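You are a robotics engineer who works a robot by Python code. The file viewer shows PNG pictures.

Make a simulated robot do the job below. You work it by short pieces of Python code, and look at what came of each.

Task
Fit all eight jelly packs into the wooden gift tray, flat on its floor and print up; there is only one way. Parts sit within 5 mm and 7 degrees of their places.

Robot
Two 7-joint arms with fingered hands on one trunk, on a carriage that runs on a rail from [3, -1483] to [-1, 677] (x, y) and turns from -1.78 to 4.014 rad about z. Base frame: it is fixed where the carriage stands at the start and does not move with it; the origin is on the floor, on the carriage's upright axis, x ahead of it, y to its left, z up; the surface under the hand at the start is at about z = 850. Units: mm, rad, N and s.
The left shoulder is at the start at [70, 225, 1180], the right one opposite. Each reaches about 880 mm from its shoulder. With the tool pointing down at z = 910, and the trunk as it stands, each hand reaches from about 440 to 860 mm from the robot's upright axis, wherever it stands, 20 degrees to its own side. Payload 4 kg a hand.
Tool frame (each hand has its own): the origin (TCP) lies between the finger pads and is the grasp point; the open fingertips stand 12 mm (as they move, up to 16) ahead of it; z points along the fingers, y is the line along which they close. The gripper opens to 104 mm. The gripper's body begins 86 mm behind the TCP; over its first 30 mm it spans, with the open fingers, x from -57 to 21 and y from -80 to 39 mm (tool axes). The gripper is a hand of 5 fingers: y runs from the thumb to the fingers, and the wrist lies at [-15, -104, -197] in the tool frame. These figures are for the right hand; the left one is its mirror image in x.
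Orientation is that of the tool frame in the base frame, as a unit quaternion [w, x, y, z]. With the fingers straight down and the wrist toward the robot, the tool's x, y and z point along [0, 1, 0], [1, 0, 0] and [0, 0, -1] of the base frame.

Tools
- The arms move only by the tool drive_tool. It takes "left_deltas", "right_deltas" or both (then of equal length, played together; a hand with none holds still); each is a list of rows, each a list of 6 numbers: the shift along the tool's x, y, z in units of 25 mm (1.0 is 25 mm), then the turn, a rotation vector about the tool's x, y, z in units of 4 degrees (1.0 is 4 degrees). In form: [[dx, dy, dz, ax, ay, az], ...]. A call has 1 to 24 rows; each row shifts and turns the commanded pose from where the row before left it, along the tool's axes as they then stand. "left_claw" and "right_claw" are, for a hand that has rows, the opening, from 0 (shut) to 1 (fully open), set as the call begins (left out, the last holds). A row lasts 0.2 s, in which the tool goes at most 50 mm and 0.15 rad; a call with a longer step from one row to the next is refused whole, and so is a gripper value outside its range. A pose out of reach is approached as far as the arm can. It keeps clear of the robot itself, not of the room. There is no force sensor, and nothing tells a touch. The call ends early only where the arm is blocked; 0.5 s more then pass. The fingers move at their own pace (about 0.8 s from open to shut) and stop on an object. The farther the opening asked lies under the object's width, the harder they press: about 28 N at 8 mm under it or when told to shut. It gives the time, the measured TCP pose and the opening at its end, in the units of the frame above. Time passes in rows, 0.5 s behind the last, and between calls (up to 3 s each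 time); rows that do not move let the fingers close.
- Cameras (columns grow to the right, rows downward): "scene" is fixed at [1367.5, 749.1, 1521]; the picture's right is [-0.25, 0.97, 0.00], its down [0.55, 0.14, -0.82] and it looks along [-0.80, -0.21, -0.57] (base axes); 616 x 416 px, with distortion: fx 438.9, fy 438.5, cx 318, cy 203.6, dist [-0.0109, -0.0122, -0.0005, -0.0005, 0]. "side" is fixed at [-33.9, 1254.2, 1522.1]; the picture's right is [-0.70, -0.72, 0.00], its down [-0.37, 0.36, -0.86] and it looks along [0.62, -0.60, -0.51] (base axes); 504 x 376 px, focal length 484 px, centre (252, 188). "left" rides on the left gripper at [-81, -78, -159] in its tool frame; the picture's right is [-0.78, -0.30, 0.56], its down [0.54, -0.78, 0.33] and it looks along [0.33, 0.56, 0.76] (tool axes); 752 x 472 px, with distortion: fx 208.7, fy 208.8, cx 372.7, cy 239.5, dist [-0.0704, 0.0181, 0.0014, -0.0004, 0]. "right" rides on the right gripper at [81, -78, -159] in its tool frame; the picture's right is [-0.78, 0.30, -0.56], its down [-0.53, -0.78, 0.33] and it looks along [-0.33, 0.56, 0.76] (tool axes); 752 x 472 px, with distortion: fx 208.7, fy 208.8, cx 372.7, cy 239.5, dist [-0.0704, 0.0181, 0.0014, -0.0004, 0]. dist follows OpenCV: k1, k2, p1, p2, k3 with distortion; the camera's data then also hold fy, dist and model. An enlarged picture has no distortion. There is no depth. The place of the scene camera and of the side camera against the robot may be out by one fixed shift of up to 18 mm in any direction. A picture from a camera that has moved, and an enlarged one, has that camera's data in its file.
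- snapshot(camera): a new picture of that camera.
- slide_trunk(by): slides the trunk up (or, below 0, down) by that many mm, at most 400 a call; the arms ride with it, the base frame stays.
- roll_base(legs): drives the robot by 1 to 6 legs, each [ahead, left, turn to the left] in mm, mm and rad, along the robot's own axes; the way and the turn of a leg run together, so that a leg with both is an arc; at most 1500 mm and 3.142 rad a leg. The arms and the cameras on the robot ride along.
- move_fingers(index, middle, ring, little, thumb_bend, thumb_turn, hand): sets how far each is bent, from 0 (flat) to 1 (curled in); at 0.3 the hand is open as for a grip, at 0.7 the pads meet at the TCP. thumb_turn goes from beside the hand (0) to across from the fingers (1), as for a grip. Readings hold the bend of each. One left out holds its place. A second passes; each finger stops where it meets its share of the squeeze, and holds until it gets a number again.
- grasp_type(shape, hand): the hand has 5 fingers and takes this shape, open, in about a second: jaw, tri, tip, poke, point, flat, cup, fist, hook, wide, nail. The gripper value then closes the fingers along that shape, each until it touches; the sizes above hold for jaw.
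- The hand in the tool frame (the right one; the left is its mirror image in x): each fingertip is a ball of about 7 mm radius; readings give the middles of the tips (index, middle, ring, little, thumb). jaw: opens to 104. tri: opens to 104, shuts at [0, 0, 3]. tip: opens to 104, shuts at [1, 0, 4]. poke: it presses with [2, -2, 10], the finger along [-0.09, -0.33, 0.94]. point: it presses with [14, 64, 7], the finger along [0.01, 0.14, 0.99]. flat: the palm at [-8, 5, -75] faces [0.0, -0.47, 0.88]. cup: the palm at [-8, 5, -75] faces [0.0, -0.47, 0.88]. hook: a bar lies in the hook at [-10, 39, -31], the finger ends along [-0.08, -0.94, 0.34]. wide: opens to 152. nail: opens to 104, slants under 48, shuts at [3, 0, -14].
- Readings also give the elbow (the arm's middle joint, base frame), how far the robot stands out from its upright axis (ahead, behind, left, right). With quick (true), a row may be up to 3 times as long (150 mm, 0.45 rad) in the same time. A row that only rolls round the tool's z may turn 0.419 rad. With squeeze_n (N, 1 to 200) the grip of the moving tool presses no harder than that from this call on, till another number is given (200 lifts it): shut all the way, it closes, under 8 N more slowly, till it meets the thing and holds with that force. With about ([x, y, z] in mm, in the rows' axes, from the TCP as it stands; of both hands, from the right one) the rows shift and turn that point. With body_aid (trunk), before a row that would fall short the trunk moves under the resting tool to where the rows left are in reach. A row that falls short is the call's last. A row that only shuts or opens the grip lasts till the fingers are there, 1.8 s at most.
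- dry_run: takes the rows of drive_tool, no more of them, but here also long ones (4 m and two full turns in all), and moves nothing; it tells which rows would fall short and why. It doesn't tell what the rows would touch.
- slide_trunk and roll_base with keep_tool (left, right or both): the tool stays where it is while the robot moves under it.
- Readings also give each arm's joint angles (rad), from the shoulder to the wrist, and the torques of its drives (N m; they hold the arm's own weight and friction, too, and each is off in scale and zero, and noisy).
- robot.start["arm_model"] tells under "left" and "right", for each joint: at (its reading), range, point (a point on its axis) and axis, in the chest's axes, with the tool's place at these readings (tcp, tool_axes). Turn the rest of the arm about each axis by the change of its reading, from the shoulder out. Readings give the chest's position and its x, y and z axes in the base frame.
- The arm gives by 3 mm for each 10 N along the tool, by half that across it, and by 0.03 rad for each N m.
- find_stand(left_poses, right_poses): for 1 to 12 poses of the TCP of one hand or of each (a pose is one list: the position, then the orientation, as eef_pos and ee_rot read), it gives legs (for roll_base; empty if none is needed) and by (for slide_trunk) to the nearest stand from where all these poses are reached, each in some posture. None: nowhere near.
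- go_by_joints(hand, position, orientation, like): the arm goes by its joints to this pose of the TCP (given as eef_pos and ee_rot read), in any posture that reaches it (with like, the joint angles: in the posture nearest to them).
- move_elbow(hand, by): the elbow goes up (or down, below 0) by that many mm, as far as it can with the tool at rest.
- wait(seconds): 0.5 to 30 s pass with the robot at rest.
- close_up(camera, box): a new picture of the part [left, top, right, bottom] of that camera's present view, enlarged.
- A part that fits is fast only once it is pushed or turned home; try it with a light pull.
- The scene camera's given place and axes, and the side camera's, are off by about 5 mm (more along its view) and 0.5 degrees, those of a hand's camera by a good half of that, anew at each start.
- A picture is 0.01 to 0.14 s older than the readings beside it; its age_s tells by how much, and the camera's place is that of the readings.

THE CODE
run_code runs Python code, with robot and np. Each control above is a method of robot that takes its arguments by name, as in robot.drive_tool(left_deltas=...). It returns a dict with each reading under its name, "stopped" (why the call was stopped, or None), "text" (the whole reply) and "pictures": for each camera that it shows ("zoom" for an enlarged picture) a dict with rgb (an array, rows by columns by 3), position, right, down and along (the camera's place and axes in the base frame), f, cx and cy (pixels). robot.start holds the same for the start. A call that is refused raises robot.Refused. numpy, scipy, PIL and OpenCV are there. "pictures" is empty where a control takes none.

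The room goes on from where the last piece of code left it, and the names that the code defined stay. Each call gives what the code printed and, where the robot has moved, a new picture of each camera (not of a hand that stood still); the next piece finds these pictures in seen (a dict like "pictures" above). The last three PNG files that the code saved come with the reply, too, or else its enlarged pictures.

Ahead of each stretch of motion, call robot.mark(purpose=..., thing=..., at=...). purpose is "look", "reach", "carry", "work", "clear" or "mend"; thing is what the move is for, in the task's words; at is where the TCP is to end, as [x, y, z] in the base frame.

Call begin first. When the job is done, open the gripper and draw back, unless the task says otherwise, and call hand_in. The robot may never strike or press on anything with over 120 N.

Request:
begin()

```text
The code runs in /workdir/runs/start0.
clock: 0.0
left_eef_pos: [327.2, 467.7, 1100.7]
left_ee_rot: [0.0, 0.707, 0.708, 0.0]
left_finger_gap: 103.6
left_shape: jaw
left_bend: [0.3, 0.3, 0.3, 0.3, 0.3, 0.97]
left_fingertips: [[-6.3, 58.1, 3.3], [11.6, 59.2, 4.4], [28.0, 59.7, 0.3], [43.2, 57.9, -19.0], [-0.2, -58.2, 2.4]]
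left_joint angles: [-0.368, 1.101, 1.211, 2.246, 1.47, -1.834, 0.237]
left_joint torques: [2.48, 10.37, 4.35, -1.38, -0.04, 0.62, 0.01]
left_elbow: [26.9, 536.7, 1050.0]
right_eef_pos: [624.6, 10.8, 1184.6]
right_ee_rot: [0.0, 0.707, 0.707, 0.0]
right_finger_gap: 103.5
right_shape: jaw
right_bend: [0.3, 0.3, 0.3, 0.3, 0.3, 0.97]
right_fingertips: [[6.2, 58.2, 3.3], [-11.2, 59.1, 4.2], [-28.0, 59.4, -0.3], [-42.4, 57.6, -19.1], [0.6, -58.1, 1.8]]
right_joint angles: [1.902, 0.227, -1.438, 1.353, -1.881, 1.56, -2.035]
right_joint torques: [19.46, 0.51, 7.65, -0.9, -0.83, -0.34, 0.16]
right_elbow: [389.1, -280.3, 1295.2]
trunk travel left (down, up): [-675.0, 265.0]
robot x, y, heading: [-1.3, 1.3, 0.003]
stands out: [701.0, 228.0, 897.0, 1703.0]
chest position: [0.7, -0.4, 1180.9]
chest axes: [[1.0, 0.0, 0.0], [0.0, 1.0, 0.0], [0.0, 0.0, 1.0]]
at 0 s; pictures: scene, right, left, side
```

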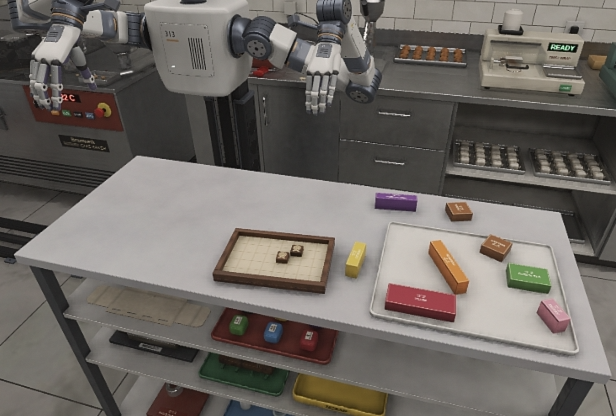

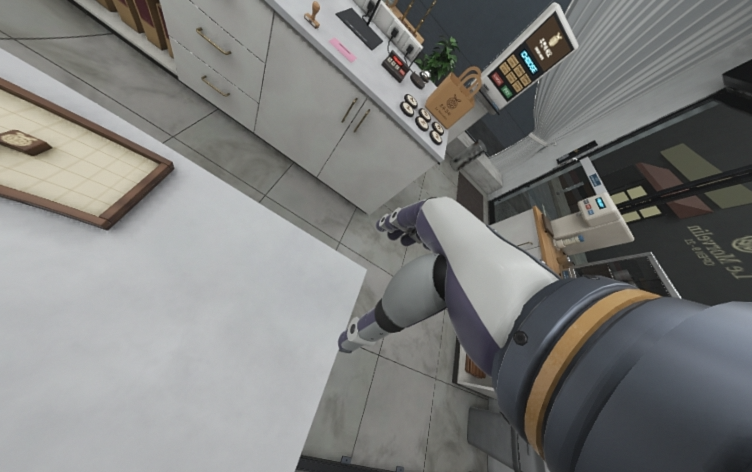

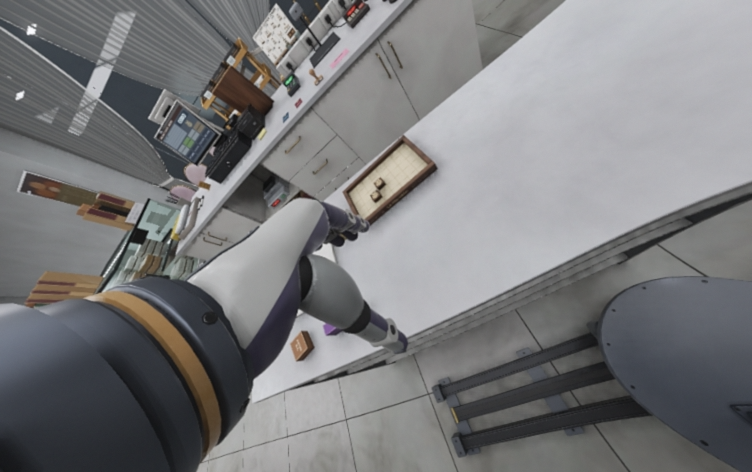

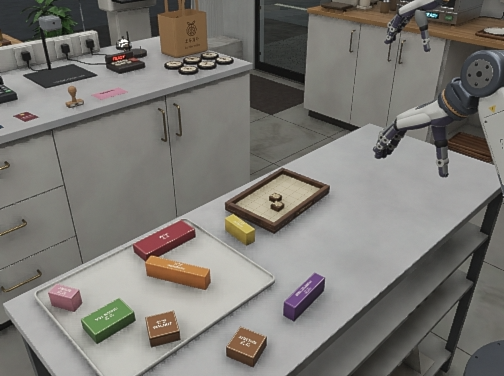

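```python
import numpy as np, cv2, json
from PIL import Image
print(robot.start.keys())
for k,v in robot.start['pictures'].items():
    print(k, {a:(b if a!='rgb' else b.shape) for a,b in v.items()})
print(robot.start['arm_model'])
r=robot.close_up(camera='scene', box=[200,210,360,310])
Z1=r['pictures']['zoom']; print({a:(b if a!='rgb' else b.shape) for a,b in Z1.items()})
r=robot.close_up(camera='side', box=[210,155,345,255])
Z2=r['pictures']['zoom']; print({a:(b if a!='rgb' else b.shape) for a,b in Z2.items()})
```

```text
dict_keys(['stopped', 'text', 'clock', 'left_eef_pos', 'left_ee_rot', 'left_finger_gap', 'left_shape', 'left_bend', 'left_fingertips', 'left_joint angles', 'left_joint torques', 'left_elbow', 'right_eef_pos', 'right_ee_rot', 'right_finger_gap', 'right_shape', 'right_bend', 'right_fingertips', 'right_joint angles', 'right_joint torques', 'right_elbow', 'trunk travel left (down, up)', 'robot x, y, heading', 'stands out', 'chest position', 'chest axes', 'pictures', 'arm_model'])
scene {'position': array([1367.5,  749.1, 1521. ]), 'right': array([-0.2512,  0.9679,  0.    ]), 'down': array([ 0.5478,  0.1422, -0.8245]), 'along': array([-0.798 , -0.2071, -0.5659]), 'f': 438.9, 'cx': 318.0, 'cy': 203.6, 'fy': 438.5, 'dist': array([-0.0109, -0.0122, -0.0005, -0.0005,  0.    ]), 'model': 'radial', 'age_s': 0.019, 'rgb': (416, 616, 3)}
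right {'position': array([ 546.3,   91.6, 1341.8]), 'right': array([ 0.2966, -0.7754,  0.5575]), 'down': array([-0.7763, -0.5357, -0.3321]), 'along': array([ 0.5561, -0.3344, -0.7608]), 'f': 208.7, 'cx': 372.7, 'cy': 239.5, 'fy': 208.8, 'dist': array([-0.0704,  0.0181,  0.0014, -0.0004,  0.    ]), 'model': 'radial', 'age_s': 0.021, 'rgb': (472, 752, 3)}
left {'position': array([ 248.3,  385.1, 1261.1]), 'right': array([-0.297 , -0.7769, -0.5553]), 'down': array([-0.7771,  0.5345, -0.3321]), 'along': array([ 0.5548,  0.3329, -0.7625]), 'f': 208.7, 'cx': 372.7, 'cy': 239.5, 'fy': 208.8, 'dist': array([-0.0704,  0.0181,  0.0014, -0.0004,  0.    ]), 'model': 'radial', 'age_s': 0.023, 'rgb': (472, 752, 3)}
side {'position': array([ -33.9, 1254.2, 1522.1]), 'right': array([-0.6961, -0.7179,  0.    ]), 'down': array([-0.3692,  0.358 , -0.8577]), 'along': array([ 0.6157, -0.597 , -0.5142]), 'f': 483.6, 'cx': 252.0, 'cy': 188.0, 'age_s': 0.034, 'rgb': (376, 504, 3)}
{'left': {'at': [-0.36896, 1.10165, 1.21108, 2.24572, 1.46974, -1.83347, 0.23719], 'range': [[-1.15192, 2.96706], [-0.40143, 2.56563], [-2.56563, 2.56563], [0.03491, 2.51327], [-2.86234, 2.86234], [-2.00713, 2.00713], [-3.00197, 3.00197]], 'point': [[70.0, 155.0, 0.0], [70.0, 225.0, 0.0], [53.3, 316.0, -43.0], [27.1, 536.7, -130.3], [93.2, 532.7, -49.7], [222.3, 483.3, 118.4], [255.4, 483.3, 74.5]], 'axis': [[0.0, -1.0, 0.0], [0.9327, 0.0, -0.3606], [0.163, -0.892, 0.4217], [0.7598, -0.1591, -0.6304], [-0.5932, 0.227, -0.7724], [-0.188, -0.972, -0.1412], [-0.6018, 0.0003, 0.7986]], 'slides': [False, False, False, False, False, False, False], 'tcp': [326.7, 468.3, -78.8], 'tool_axes': [[0.0004, 1.0, -0.0002], [1.0, -0.0004, 0.0], [0.0, -0.0002, -1.0]]}, 'right': {'at': [1.90189, 0.22672, -1.43902, 1.35211, -1.88164, 1.56015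, -2.0347], 'range': [[-1.15192, 2.96706], [-0.40143, 2.56563], [-2.56563, 2.56563], [0.03491, 2.51327], [-2.86234, 2.86234], [-2.00713, 2.00713], [-3.00197, 3.00197]], 'point': [[70.0, -155.0, 0.0], [70.0, -225.0, 0.0], [164.0, -247.9, 32.3], [386.6, -282.1, 111.7], [441.1, -199.1, 143.7], [520.3, -4.5, 200.4], [553.4, -4.5, 156.5]], 'axis': [[0.0, -1.0, 0.0], [0.3251, 0.0, -0.9457], [0.9215, -0.2248, 0.3168], [-0.3503, -0.1281, 0.9279], [0.3639, 0.8942, 0.2608], [-0.7146, 0.4476, -0.5376], [0.6013, 0.0002, -0.799]], 'slides': [False, False, False, False, False, False, False], 'tcp': [624.6, 10.5, 3.1], 'tool_axes': [[0.0, 1.0, 0.0002], [1.0, 0.0001, -0.0007], [-0.0007, 0.0002, -1.0]]}}
{'position': array([1367.5,  749.1, 1521. ]), 'right': array([-0.2512,  0.9679,  0.    ]), 'down': array([ 0.5478,  0.1422, -0.8245]), 'along': array([-0.798 , -0.2071, -0.5659]), 'f': 1687.4, 'cx': 454.3, 'cy': -9.0, 'age_s': 0.019, 'rgb': (417, 616, 3)}
{'position': array([ -33.9, 1254.2, 1522.1]), 'right': array([-0.6961, -0.7179,  0.    ]), 'down': array([-0.3692,  0.358 , -0.8577]), 'along': array([ 0.6157, -0.597 , -0.5142]), 'f': 1805.6, 'cx': 156.8, 'cy': 124.5, 'age_s': 0.034, 'rgb': (376, 504, 3)}
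at 0 s; pictures: 002_zoom.png, 003_zoom.png
```

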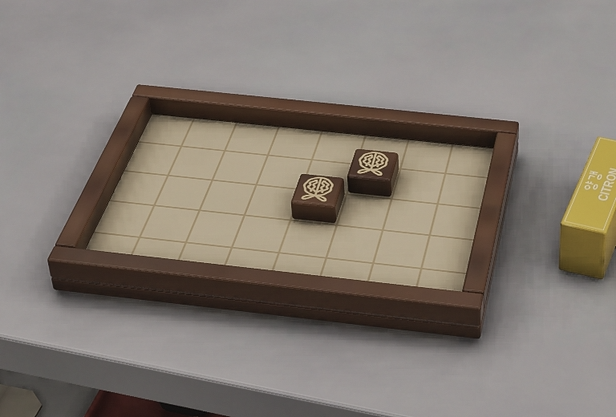

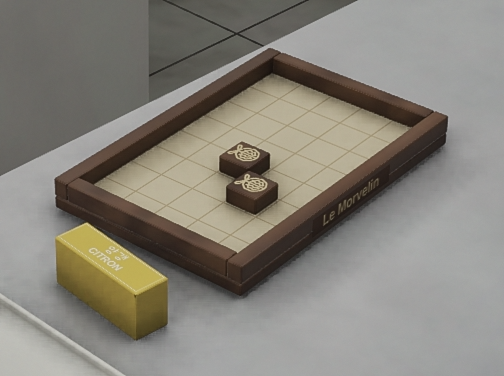

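```python
import os
print(os.getcwd(), os.listdir('.'))
ZS={}
def cu(name,cam,box):
    r=robot.close_up(camera=cam, box=box)
    z=r['pictures']['zoom']; ZS[name]=z
    print(name,{a:(b if a!='rgb' else b.shape) for a,b in z.items() if a in('f','cx','cy','rgb')})
    return z
ZS['tray_sc']=Z1; ZS['tray_sd']=Z2
cu('a_sc','scene',[335,180,485,280])
cu('b_sc','scene',[365,230,495,335])
cu('c_sc','scene',[465,220,595,345])
```

```text
/workdir/runs/start0 ['now.json', '.link', '.new', '.mark', '.shown', 'printed.txt', 'pics']
a_sc {'f': 1796.3, 'cx': -69.6, 'cy': 99.8, 'rgb': (417, 616, 3)}
b_sc {'f': 1732.0, 'cx': -135.7, 'cy': -104.4, 'rgb': (417, 616, 3)}
c_sc {'f': 1446.6, 'cx': -396.1, 'cy': -54.3, 'rgb': (417, 616, 3)}
at 0 s; pictures: 004_zoom.png, 005_zoom.png, 006_zoom.png
```

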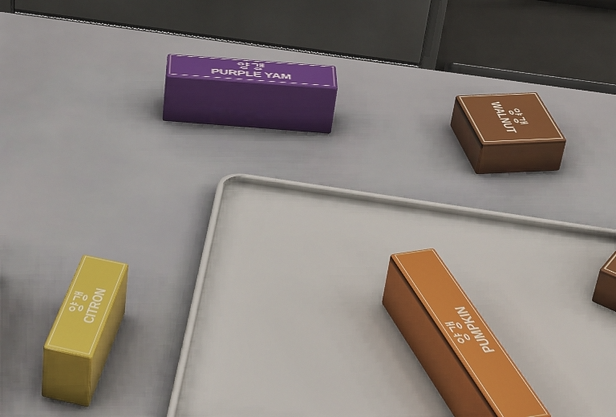

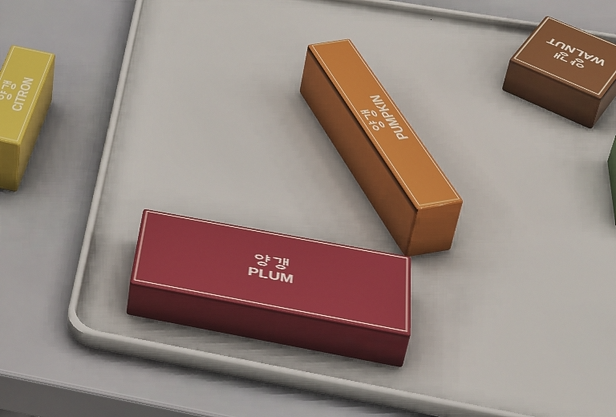

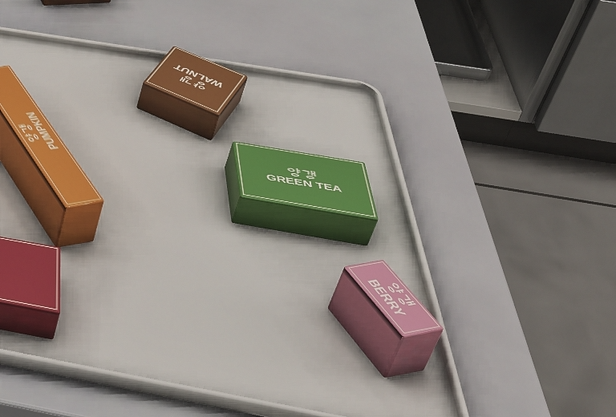

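```python
cu('a_sd','side',[120,205,265,305])
cu('b_sd','side',[40,260,195,370])
cu('c_sd','side',[205,265,345,375])
```

```text
a_sd {'f': 1681.1, 'cx': 458.8, 'cy': -44.9, 'rgb': (376, 504, 3)}
b_sd {'f': 1572.6, 'cx': 689.3, 'cy': -225.0, 'rgb': (376, 504, 3)}
c_sd {'f': 1653.2, 'cx': 173.4, 'cy': -263.2, 'rgb': (376, 504, 3)}
at 0 s; pictures: 007_zoom.png, 008_zoom.png, 009_zoom.png
```

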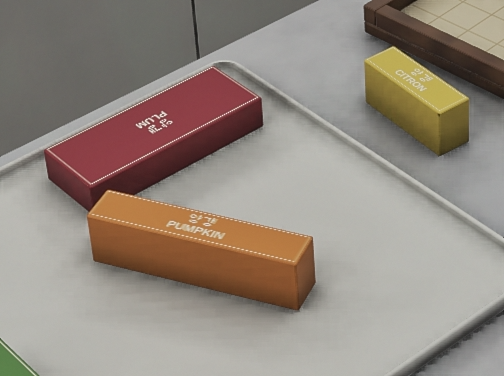

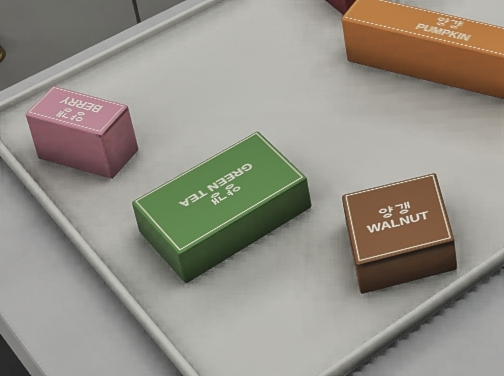

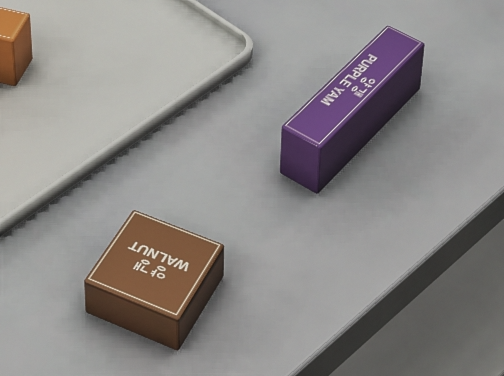

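```python
def proj(c,P):
    P=np.atleast_2d(np.array(P,float))-np.array(c['position'])
    x=P@np.array(c['right']); y=P@np.array(c['down']); z=P@np.array(c['along'])
    x=x/z;y=y/z
    if 'dist' in c and c['dist'] is not None:
        k1,k2,p1,p2,k3=c['dist']; r2=x*x+y*y
        f=1+k1*r2+k2*r2**2+k3*r2**3
        x,y=x*f+2*p1*x*y+p2*(r2+2*x*x), y*f+p1*(r2+2*y*y)+2*p2*x*y
    return np.stack([c['f']*x+c['cx'], c.get('fy',c['f'])*y+c['cy']],1)
def ray(c,uv):
    uv=np.atleast_2d(np.array(uv,float))
    if 'dist' in c and c['dist'] is not None:
        K=np.array([[c['f'],0,c['cx']],[0,c.get('fy',c['f']),c['cy']],[0,0,1]])
        n=cv2.undistortPointsIter(uv.reshape(-1,1,2),K,np.array(c['dist'],float),None,None,(3,100,1e-9)).reshape(-1,2)
    else:
        n=np.stack([(uv[:,0]-c['cx'])/c['f'],(uv[:,1]-c['cy'])/c['f']],1)
    d=n[:,:1]*np.array(c['right'])+n[:,1:]*np.array(c['down'])+np.array(c['along'])
    return d/np.linalg.norm(d,axis=1,keepdims=True)
def bp(c,uv,z):
    d=ray(c,uv); p=np.array(c['position'])
    t=(z-p[2])/d[:,2]
    return p+d*t[:,None]
def tri(obs):
    A=np.zeros((3,3));b=np.zeros(3)
    for c,uv in obs:
        d=ray(c,uv)[0]; M=np.eye(3)-np.outer(d,d); A+=M;b+=M@np.array(c['position'])
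    P=np.linalg.solve(A,b)
    res=[np.linalg.norm(np.cross(ray(c,uv)[0],P-np.array(c['position']))) for c,uv in obs]
    return P,res
np.set_printoptions(precision=1,suppress=True,linewidth=150)
# tray outer top corners
sc=[(137,85),(518,123),(482,307),(48,260)]
sd=[(447,116),(241,268),(55,180),(273,48)]
for a,b in zip(sc,sd): print(tri([(ZS['tray_sc'],a),(ZS['tray_sd'],b)]))
print('citron')
sc=[(84,256),(128,264),(91,359),(44,349)]
sd=[(469,97),(439,115),(364,63),(393,47)]
for a,b in zip(sc,sd): print(tri([(ZS['a_sc'],a),(ZS['a_sd'],b)]))
print('plum')
sc=[(145,209),(411,256),(410,335),(130,284)]
sd=[(262,98),(91,185),(45,151),(217,67)]
for a,b in zip(sc,sd): print(tri([(ZS['b_sc'],a),(ZS['a_sd'],b)]))
def up(z,s=2,name='u.png'):
    Image.fromarray(z['rgb']).resize((z['rgb'].shape[1]*s,z['rgb'].shape[0]*s),Image.LANCZOS).save(name)
cu('t1_sc','scene',[208,222,311,291]); cu('t2_sc','scene',[245,228,348,297])
up(ZS['t1_sc'],2,'u1.png'); up(ZS['t2_sc'],2,'u2.png'); up(ZS['tray_sd'],2,'u3.png')
```

```text
(array([607.7, 347.3, 875. ]), [np.float64(0.6555316754789183), np.float64(0.6555316754790659)])
(array([582.3, 585. , 874.1]), [np.float64(0.5206793226247758), np.float64(0.5206793226248062)])
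(array([738.2, 600.5, 873.5]), [np.float64(0.6709553203801668), np.float64(0.6709553203799746)])
(array([762.7, 360.5, 872.8]), [np.float64(0.5013403515861486), np.float64(0.5013403515858827)])
citron
(array([596.1, 636. , 885. ]), [np.float64(1.6108750681423374), np.float64(1.6108750681422892)])
(array([596.5, 661.4, 884.1]), [np.float64(0.7771356908083472), np.float64(0.7771356908083767)])
(array([675.5, 655.2, 882.2]), [np.float64(0.6023694100367029), np.float64(0.602369410036693)])
(array([675. , 630. , 883.2]), [np.float64(0.948496030495672), np.float64(0.9484960304957777)])
plum
(array([698.9, 725.3, 875.8]), [np.float64(1.9242945427690505), np.float64(1.9242945427690241)])
(array([699.4, 858.1, 877.1]), [np.float64(3.119555187355533), np.float64(3.1195551873554614)])
(array([750.7, 858.2, 874.8]), [np.float64(2.8829946184668467), np.float64(2.882994618467015)])
(array([750.5, 723.8, 873.6]), [np.float64(2.5438022903122555), np.float64(2.5438022903123696)])
t1_sc {'f': 2623.1, 'cx': 657.8, 'cy': -108.4, 'rgb': (417, 616, 3)}
t2_sc {'f': 2623.1, 'cx': 436.3, 'cy': -144.2, 'rgb': (417, 616, 3)}
at 0 s; pictures: u1.png, u2.png, u3.png
```

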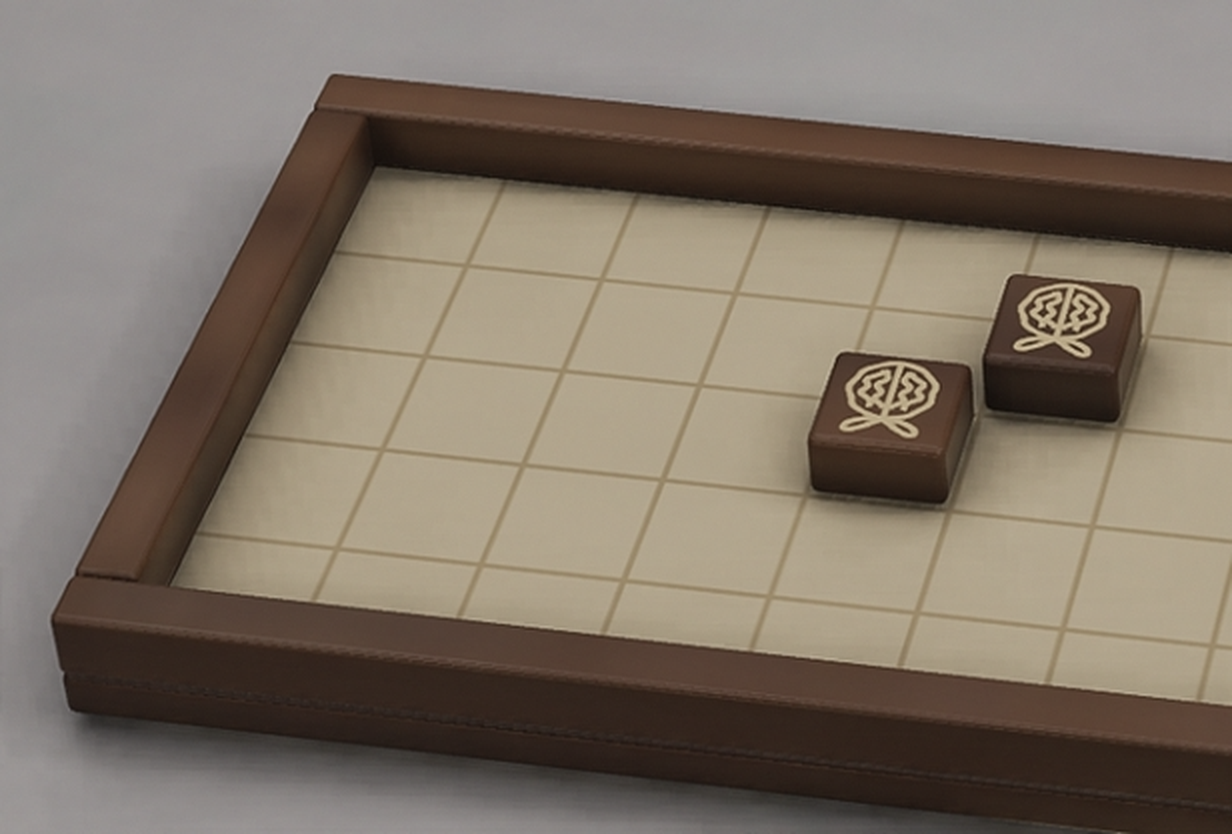

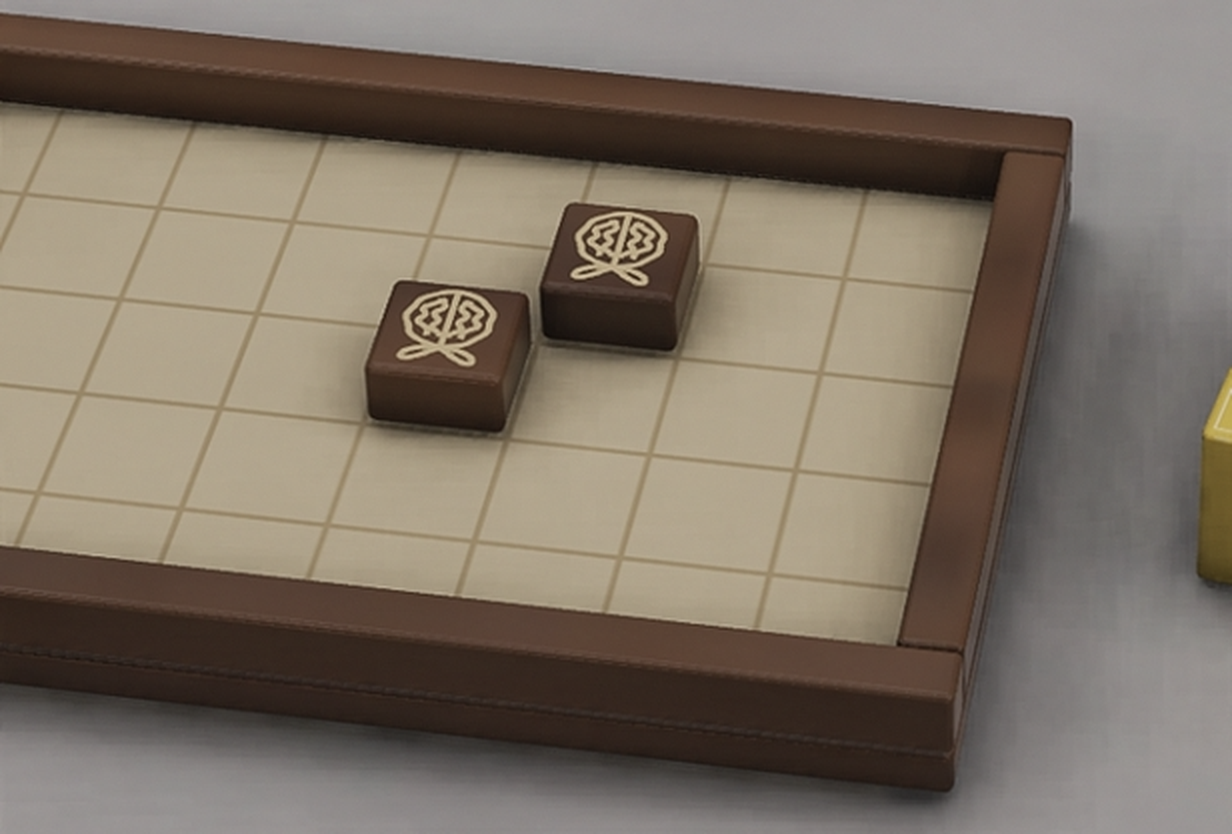

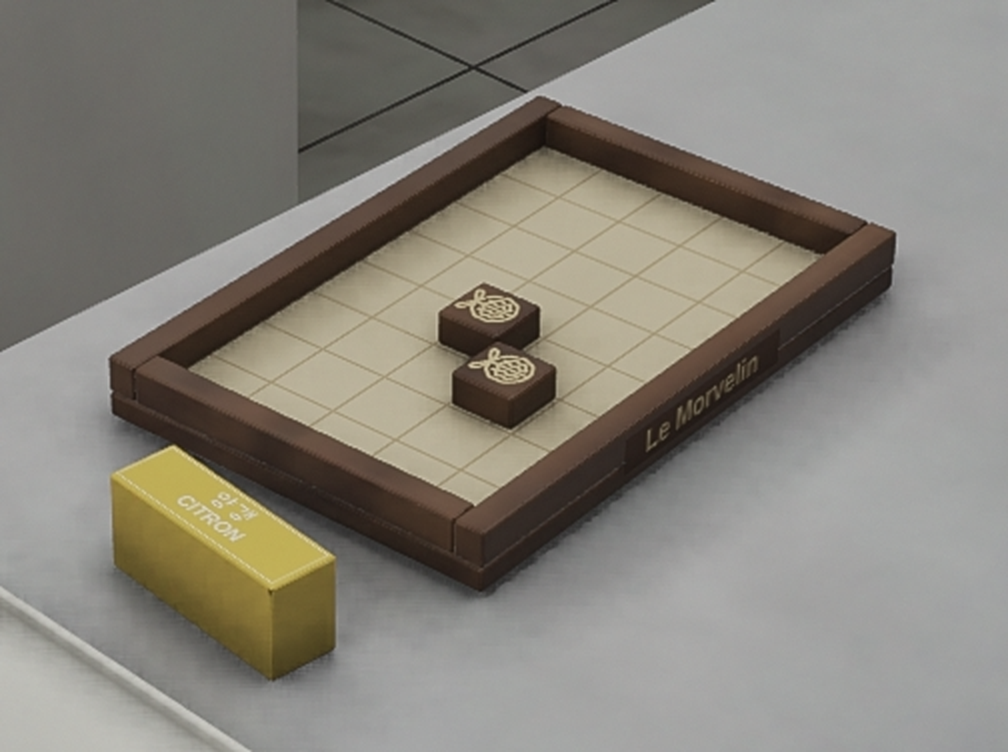

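```python
pcs={'P':(2,5),'G':(2,3),'W':(2,2),'V':(2,2),'O':(1,5),'Y':(1,4),'C':(1,3),'B':(1,2)}
grid=[['.']*8 for _ in range(5)]; grid[2][4]='#'; grid[1][5]='#'
sols=[]
def solve(left):
    e=[(r,c) for r in range(5) for c in range(8) if grid[r][c]=='.']
    if not e: sols.append('\n'.join(''.join(g) for g in grid)); return
    r,c=e[0]
    for k in left:
        if k=='V' and 'W' in left: continue
        for h,w in {pcs[k],pcs[k][::-1]}:
            if r+h<=5 and c+w<=8 and all(grid[r+i][c+j]=='.' for i in range(h) for j in range(w)):
                for i in range(h):
                    for j in range(w): grid[r+i][c+j]=k
                solve([x for x in left if x!=k])
                for i in range(h):
                    for j in range(w): grid[r+i][c+j]='.'
solve(list(pcs))
print(len(sols)); print('\n\n'.join(sols))
cen_sc={'citron':(356,259),'yam':(396,201),'wal1':(459,211),'wal2':(496,247),'pumpkin':(449,266),'plum':(420,302),'green':(528,277),'berry':(553,315)}
cen_sd={'citron':(240,229),'yam':(304,296),'wal1':(246,346),'wal2':(163,329),'pumpkin':(178,273),'plum':(164,240),'green':(108,320),'berry':(65,296)}
for k,(u,v) in cen_sc.items():
    cu(k+'_sc','scene',[u-51,v-35,u+52,v+35])
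for k,(u,v) in cen_sd.items():
    v=min(v,376-32)
    cu(k+'_sd','side',[u-42,v-31,u+42,v+32])
cu('t1_sd','side',[220,175,304,238]); cu('t2_sd','side',[250,163,334,226])
def mosaic(names,fn,cols=2):
    ims=[ZS[n]['rgb'] if isinstance(n,str) else n for n in names]
    h=max(i.shape[0] for i in ims); w=max(i.shape[1] for i in ims)
    rows=(len(ims)+cols-1)//cols
    M=np.zeros((rows*h,cols*w,3),np.uint8)
    for i,im in enumerate(ims):
        M[i//cols*h:i//cols*h+im.shape[0], i%cols*w:i%cols*w+im.shape[1]]=im
    Image.fromarray(M).save(fn)
mosaic([k+'_sc' for k in list(cen_sc)[:4]],'m1.png'); mosaic([k+'_sc' for k in list(cen_sc)[4:]],'m2.png'); mosaic([k+'_sd' for k in cen_sd],'m3.png',3)
```

```text
1
GGGOOOOO
GGGBB#WW
YYYY#CWW
PPPPPCVV
PPPPPCVV
citron_sc {'f': 2606.4, 'cx': 78.8, 'cy': -121.4, 'rgb': (417, 616, 3)}
yam_sc {'f': 2609.5, 'cx': -159.4, 'cy': 223.8, 'rgb': (417, 616, 3)}
wal1_sc {'f': 2603.2, 'cx': -533.6, 'cy': 164.2, 'rgb': (417, 616, 3)}
wal2_sc {'f': 2597.0, 'cx': -752.8, 'cy': -50.1, 'rgb': (417, 616, 3)}
pumpkin_sc {'f': 2597.0, 'cx': -472.3, 'cy': -162.4, 'rgb': (417, 616, 3)}
plum_sc {'f': 2593.9, 'cx': -299.8, 'cy': -375.3, 'rgb': (417, 616, 3)}
green_sc {'f': 2580.8, 'cx': -937.3, 'cy': -226.6, 'rgb': (417, 616, 3)}
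berry_sc {'f': 2560.2, 'cx': -1077.3, 'cy': -447.7, 'rgb': (417, 616, 3)}
citron_sd {'f': 2886.5, 'cx': 323.6, 'cy': -59.7, 'rgb': (376, 504, 3)}
yam_sd {'f': 2886.5, 'cx': -58.3, 'cy': -459.6, 'rgb': (376, 504, 3)}
wal1_sd {'f': 2886.5, 'cx': 287.8, 'cy': -746.0, 'rgb': (376, 504, 3)}
wal2_sd {'f': 2886.5, 'cx': 783.2, 'cy': -656.5, 'rgb': (376, 504, 3)}
pumpkin_sd {'f': 2886.5, 'cx': 693.7, 'cy': -322.3, 'rgb': (376, 504, 3)}
plum_sd {'f': 2886.5, 'cx': 777.2, 'cy': -125.3, 'rgb': (376, 504, 3)}
green_sd {'f': 2886.5, 'cx': 1111.4, 'cy': -602.8, 'rgb': (376, 504, 3)}
berry_sd {'f': 2886.5, 'cx': 1368.1, 'cy': -459.6, 'rgb': (376, 504, 3)}
t1_sd {'f': 2886.5, 'cx': 192.3, 'cy': 77.6, 'rgb': (376, 504, 3)}
t2_sd {'f': 2886.5, 'cx': 13.3, 'cy': 149.2, 'rgb': (376, 504, 3)}
at 0 s; pictures: m1.png, m2.png, m3.png
```

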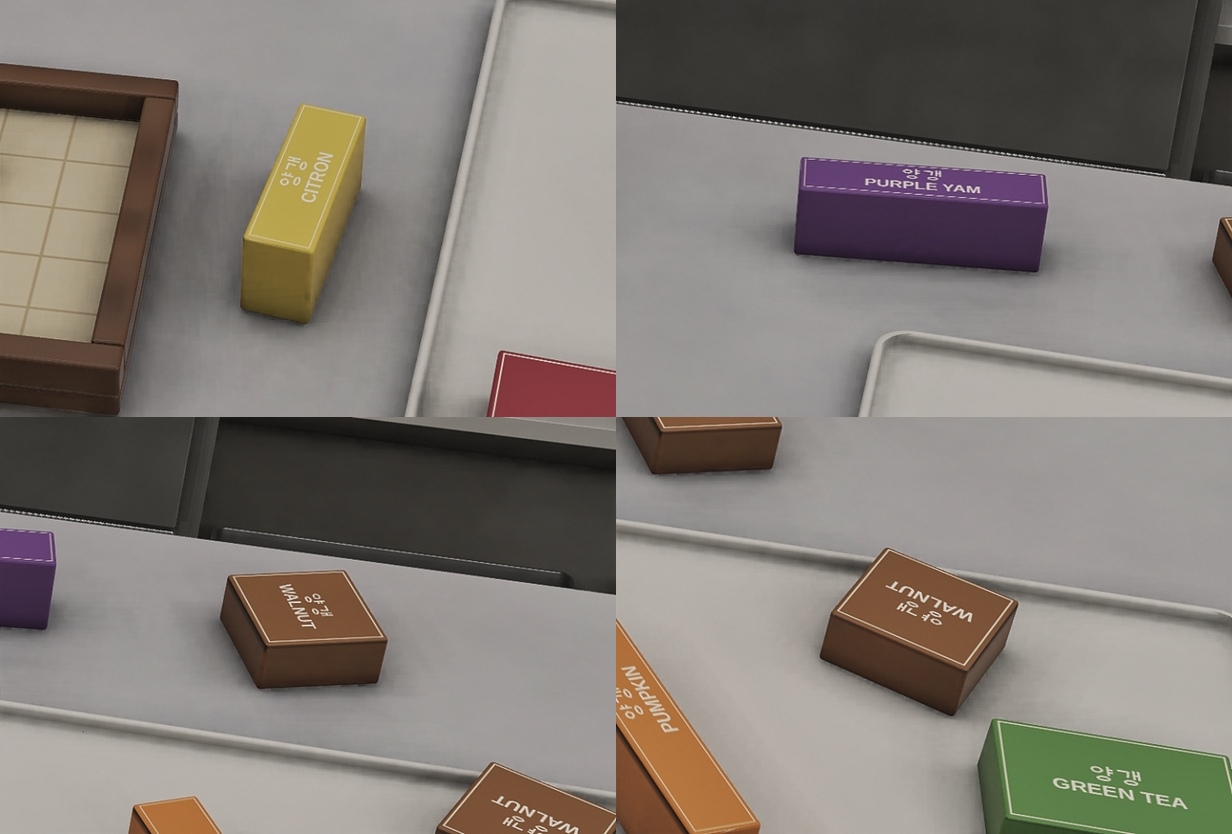

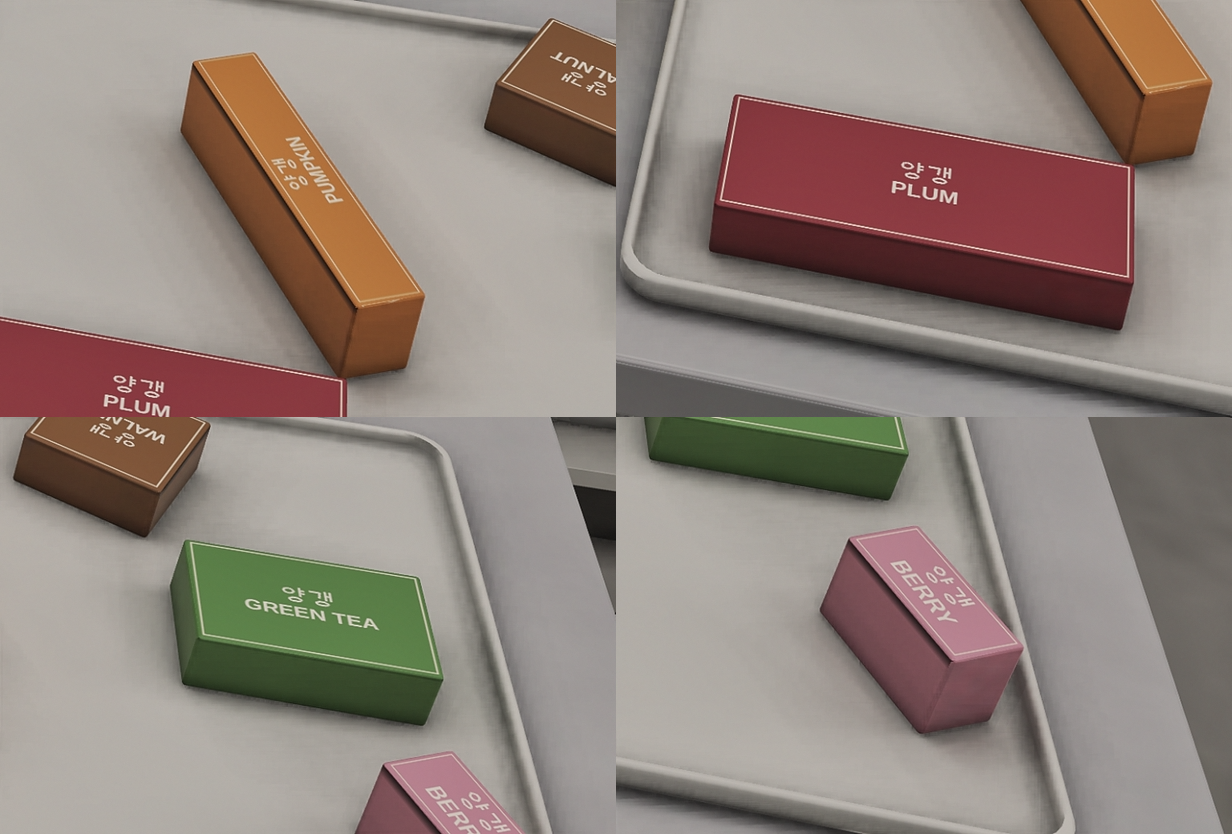

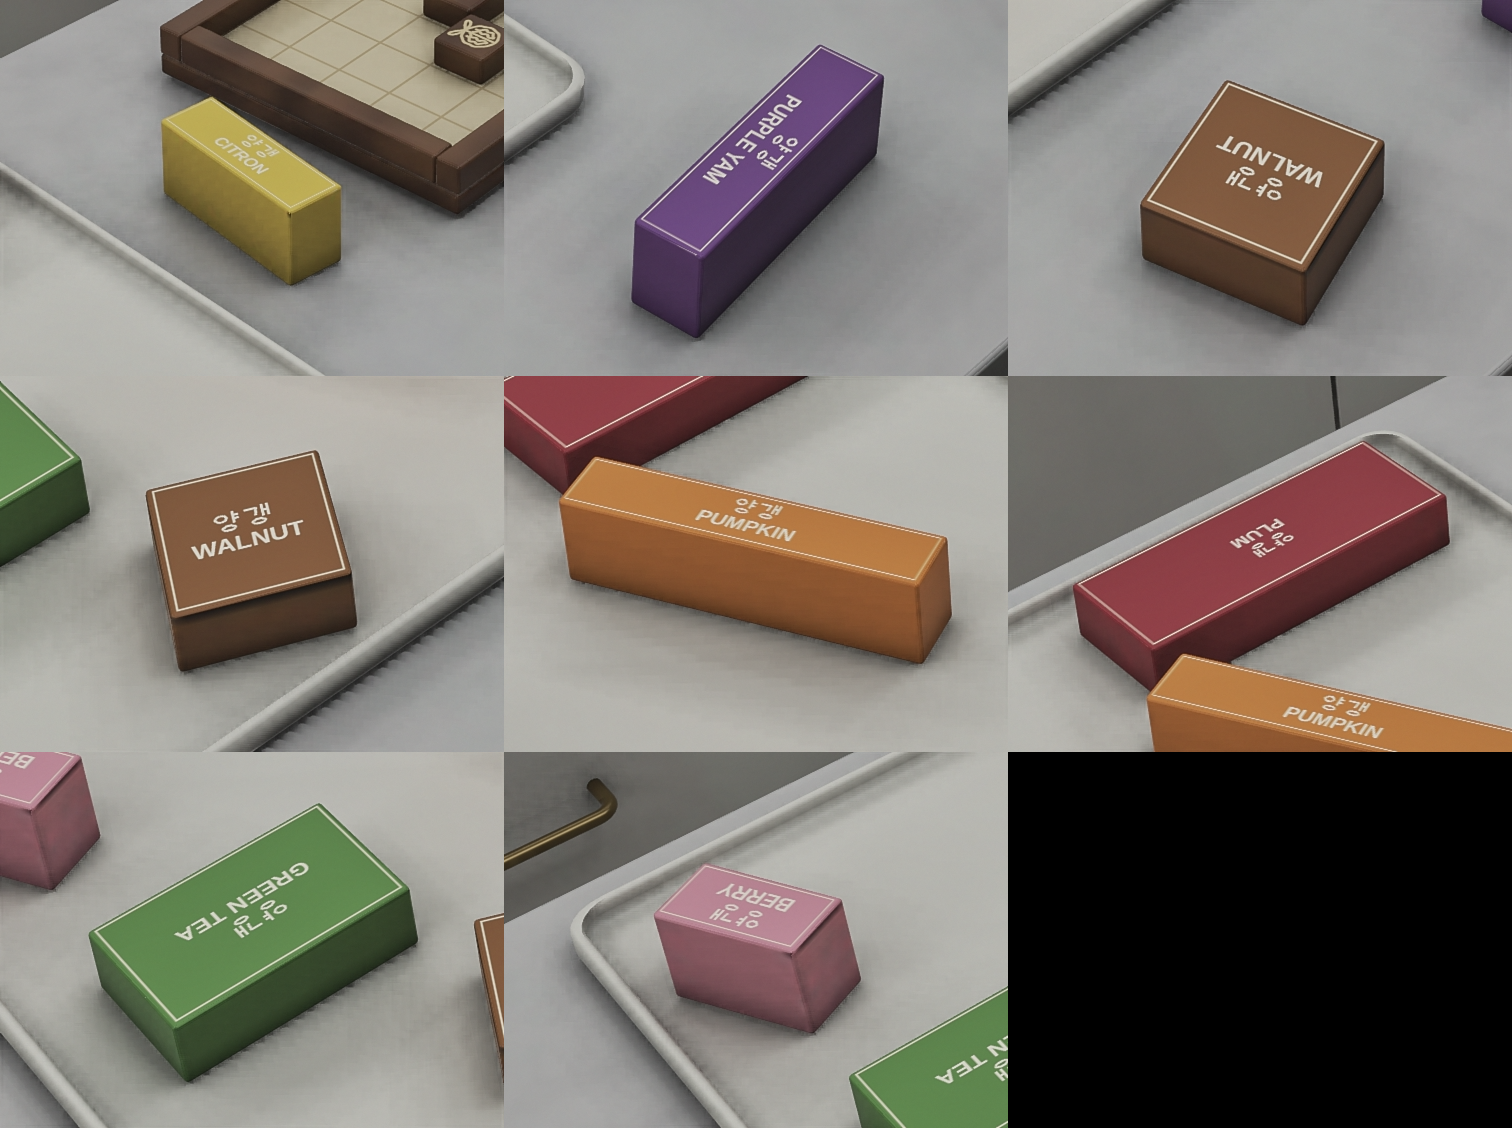

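```python
from scipy.optimize import least_squares
from scipy.spatial.transform import Rotation as Rot
from scipy.ndimage import map_coordinates, gaussian_filter1d
csc={'citron':([(301,103),(366,115),(314,252),(244,238)],(0,0)),'yam':([(802,156),(1047,173),(1048,208),(800,191)],(616,0)),
'wal1':([(228,575),(346,569),(388,641),(266,646)],(0,417)),'wal2':([(887,547),(1020,601),(967,671),(831,613)],(616,417)),
'pumpkin':([(192,61),(255,52),(425,294),(357,308)],(0,0)),'plum':([(735,94),(1135,164),(1134,281),(715,203)],(616,0)),
'green':([(184,539),(421,576),(443,680),(197,639)],(0,417)),'berry':([(848,537),(918,526),(1023,648),(952,660)],(616,417))}
csd={'citron':([(162,121),(212,96),(341,185),(290,213)],(0,0)),'yam':([(820,44),(885,76),(703,256),(636,221)],(504,0)),
'wal1':([(1227,80),(1385,141),(1305,269),(1141,204)],(1008,0)),'wal2':([(146,490),(318,450),(352,573),(176,616)],(0,376)),
'pumpkin':([(595,456),(947,537),(919,585),(560,499)],(504,376)),'plum':([(1366,441),(1446,495),(1154,649),(1074,588)],(1008,376)),
'green':([(319,803),(410,889),(177,1028),(88,934)],(0,752)),'berry':([(705,864),(843,898),(795,952),(654,915)],(504,752))}
NC={'citron':(3,1),'yam':(4,1),'wal1':(2,2),'wal2':(2,2),'pumpkin':(5,1),'plum':(5,2),'green':(3,2),'berry':(2,1)}
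init={}
for k in csc:
    a=np.array(csc[k][0])-csc[k][1]; b=np.array(csd[k][0])-csd[k][1]
    A=bp(ZS[k+'_sc'],a,880); B=bp(ZS[k+'_sd'],b,880)
    A0=A-A.mean(0);B0=B-B.mean(0)
    idx=[np.argmin(np.linalg.norm(B0-p,axis=1)) for p in A0]
    T=[tri([(ZS[k+'_sc'],a[i]),(ZS[k+'_sd'],b[idx[i]])]) for i in range(4)]
    P=np.array([t[0] for t in T])
    e=[P[(i+1)%4]-P[i] for i in range(4)]; l=[np.linalg.norm(x[:2]) for x in e]
    d=(e[0]-e[2]) if l[0]+l[2]>l[1]+l[3] else (e[1]-e[3])
    yaw=np.degrees(np.arctan2(d[1],d[0])); yaw=(yaw+45)%180-45
    init[k]=(P.mean(0),yaw)
    print(k,P.mean(0),round(yaw,1),np.array(l),np.array([t[1][0] for t in T]))
cu('t_L0','left',[330,128,455,228]); cu('t_R0','right',[0,75,190,235]); cu('w_L0','left',[260,300,385,380])
mosaic(['t_L0','t_R0','w_L0'],'m1.png')
```

```text
citron [635.5 645.6 884.6] -4.4 [25.5 79.3 25.6 79.3] [1.1 0.9 1.3 1.2]
yam [388.4 706.1 886.9] 97.1 [106.5  25.4 106.4  25.8] [0.9 2.2 2.2 1.5]
wal1 [382.3 866.7 875.2] 108.7 [52.2 52.  52.2 52. ] [2.6 3.3 3.5 2.8]
wal2 [513.8 948.1 877.8] -25.5 [51.8 52.6 52.4 52.5] [3.8 4.7 3.8 3.4]
pumpkin [610.9 840.9 888.8] 26.6 [ 25.6 133.3  25.2 133.5] [2.  2.6 3.  2.8]
plum [724.7 791.6 875.6] 90.4 [133.4  51.7 134.   51.4] [1.6 2.9 2.7 1.8]
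green [ 600.1 1006.7  876.7] 90.0 [79.4 52.9 79.4 52.9] [3.6 5.1 4.3 3.5]
berry [ 703.6 1038.3  887.7] 26.8 [25.3 52.6 24.8 52.4] [4.1 4.8 4.3 4. ]
t_L0 {'f': 949.6, 'cx': 282.1, 'cy': 523.7, 'rgb': (472, 752, 3)}
t_R0 {'f': 572.5, 'cx': 1164.7, 'cy': 485.2, 'rgb': (472, 752, 3)}
w_L0 {'f': 1148.7, 'cx': 664.7, 'cy': -334.5, 'rgb': (472, 752, 3)}
at 0 s; pictures: m1.png
```

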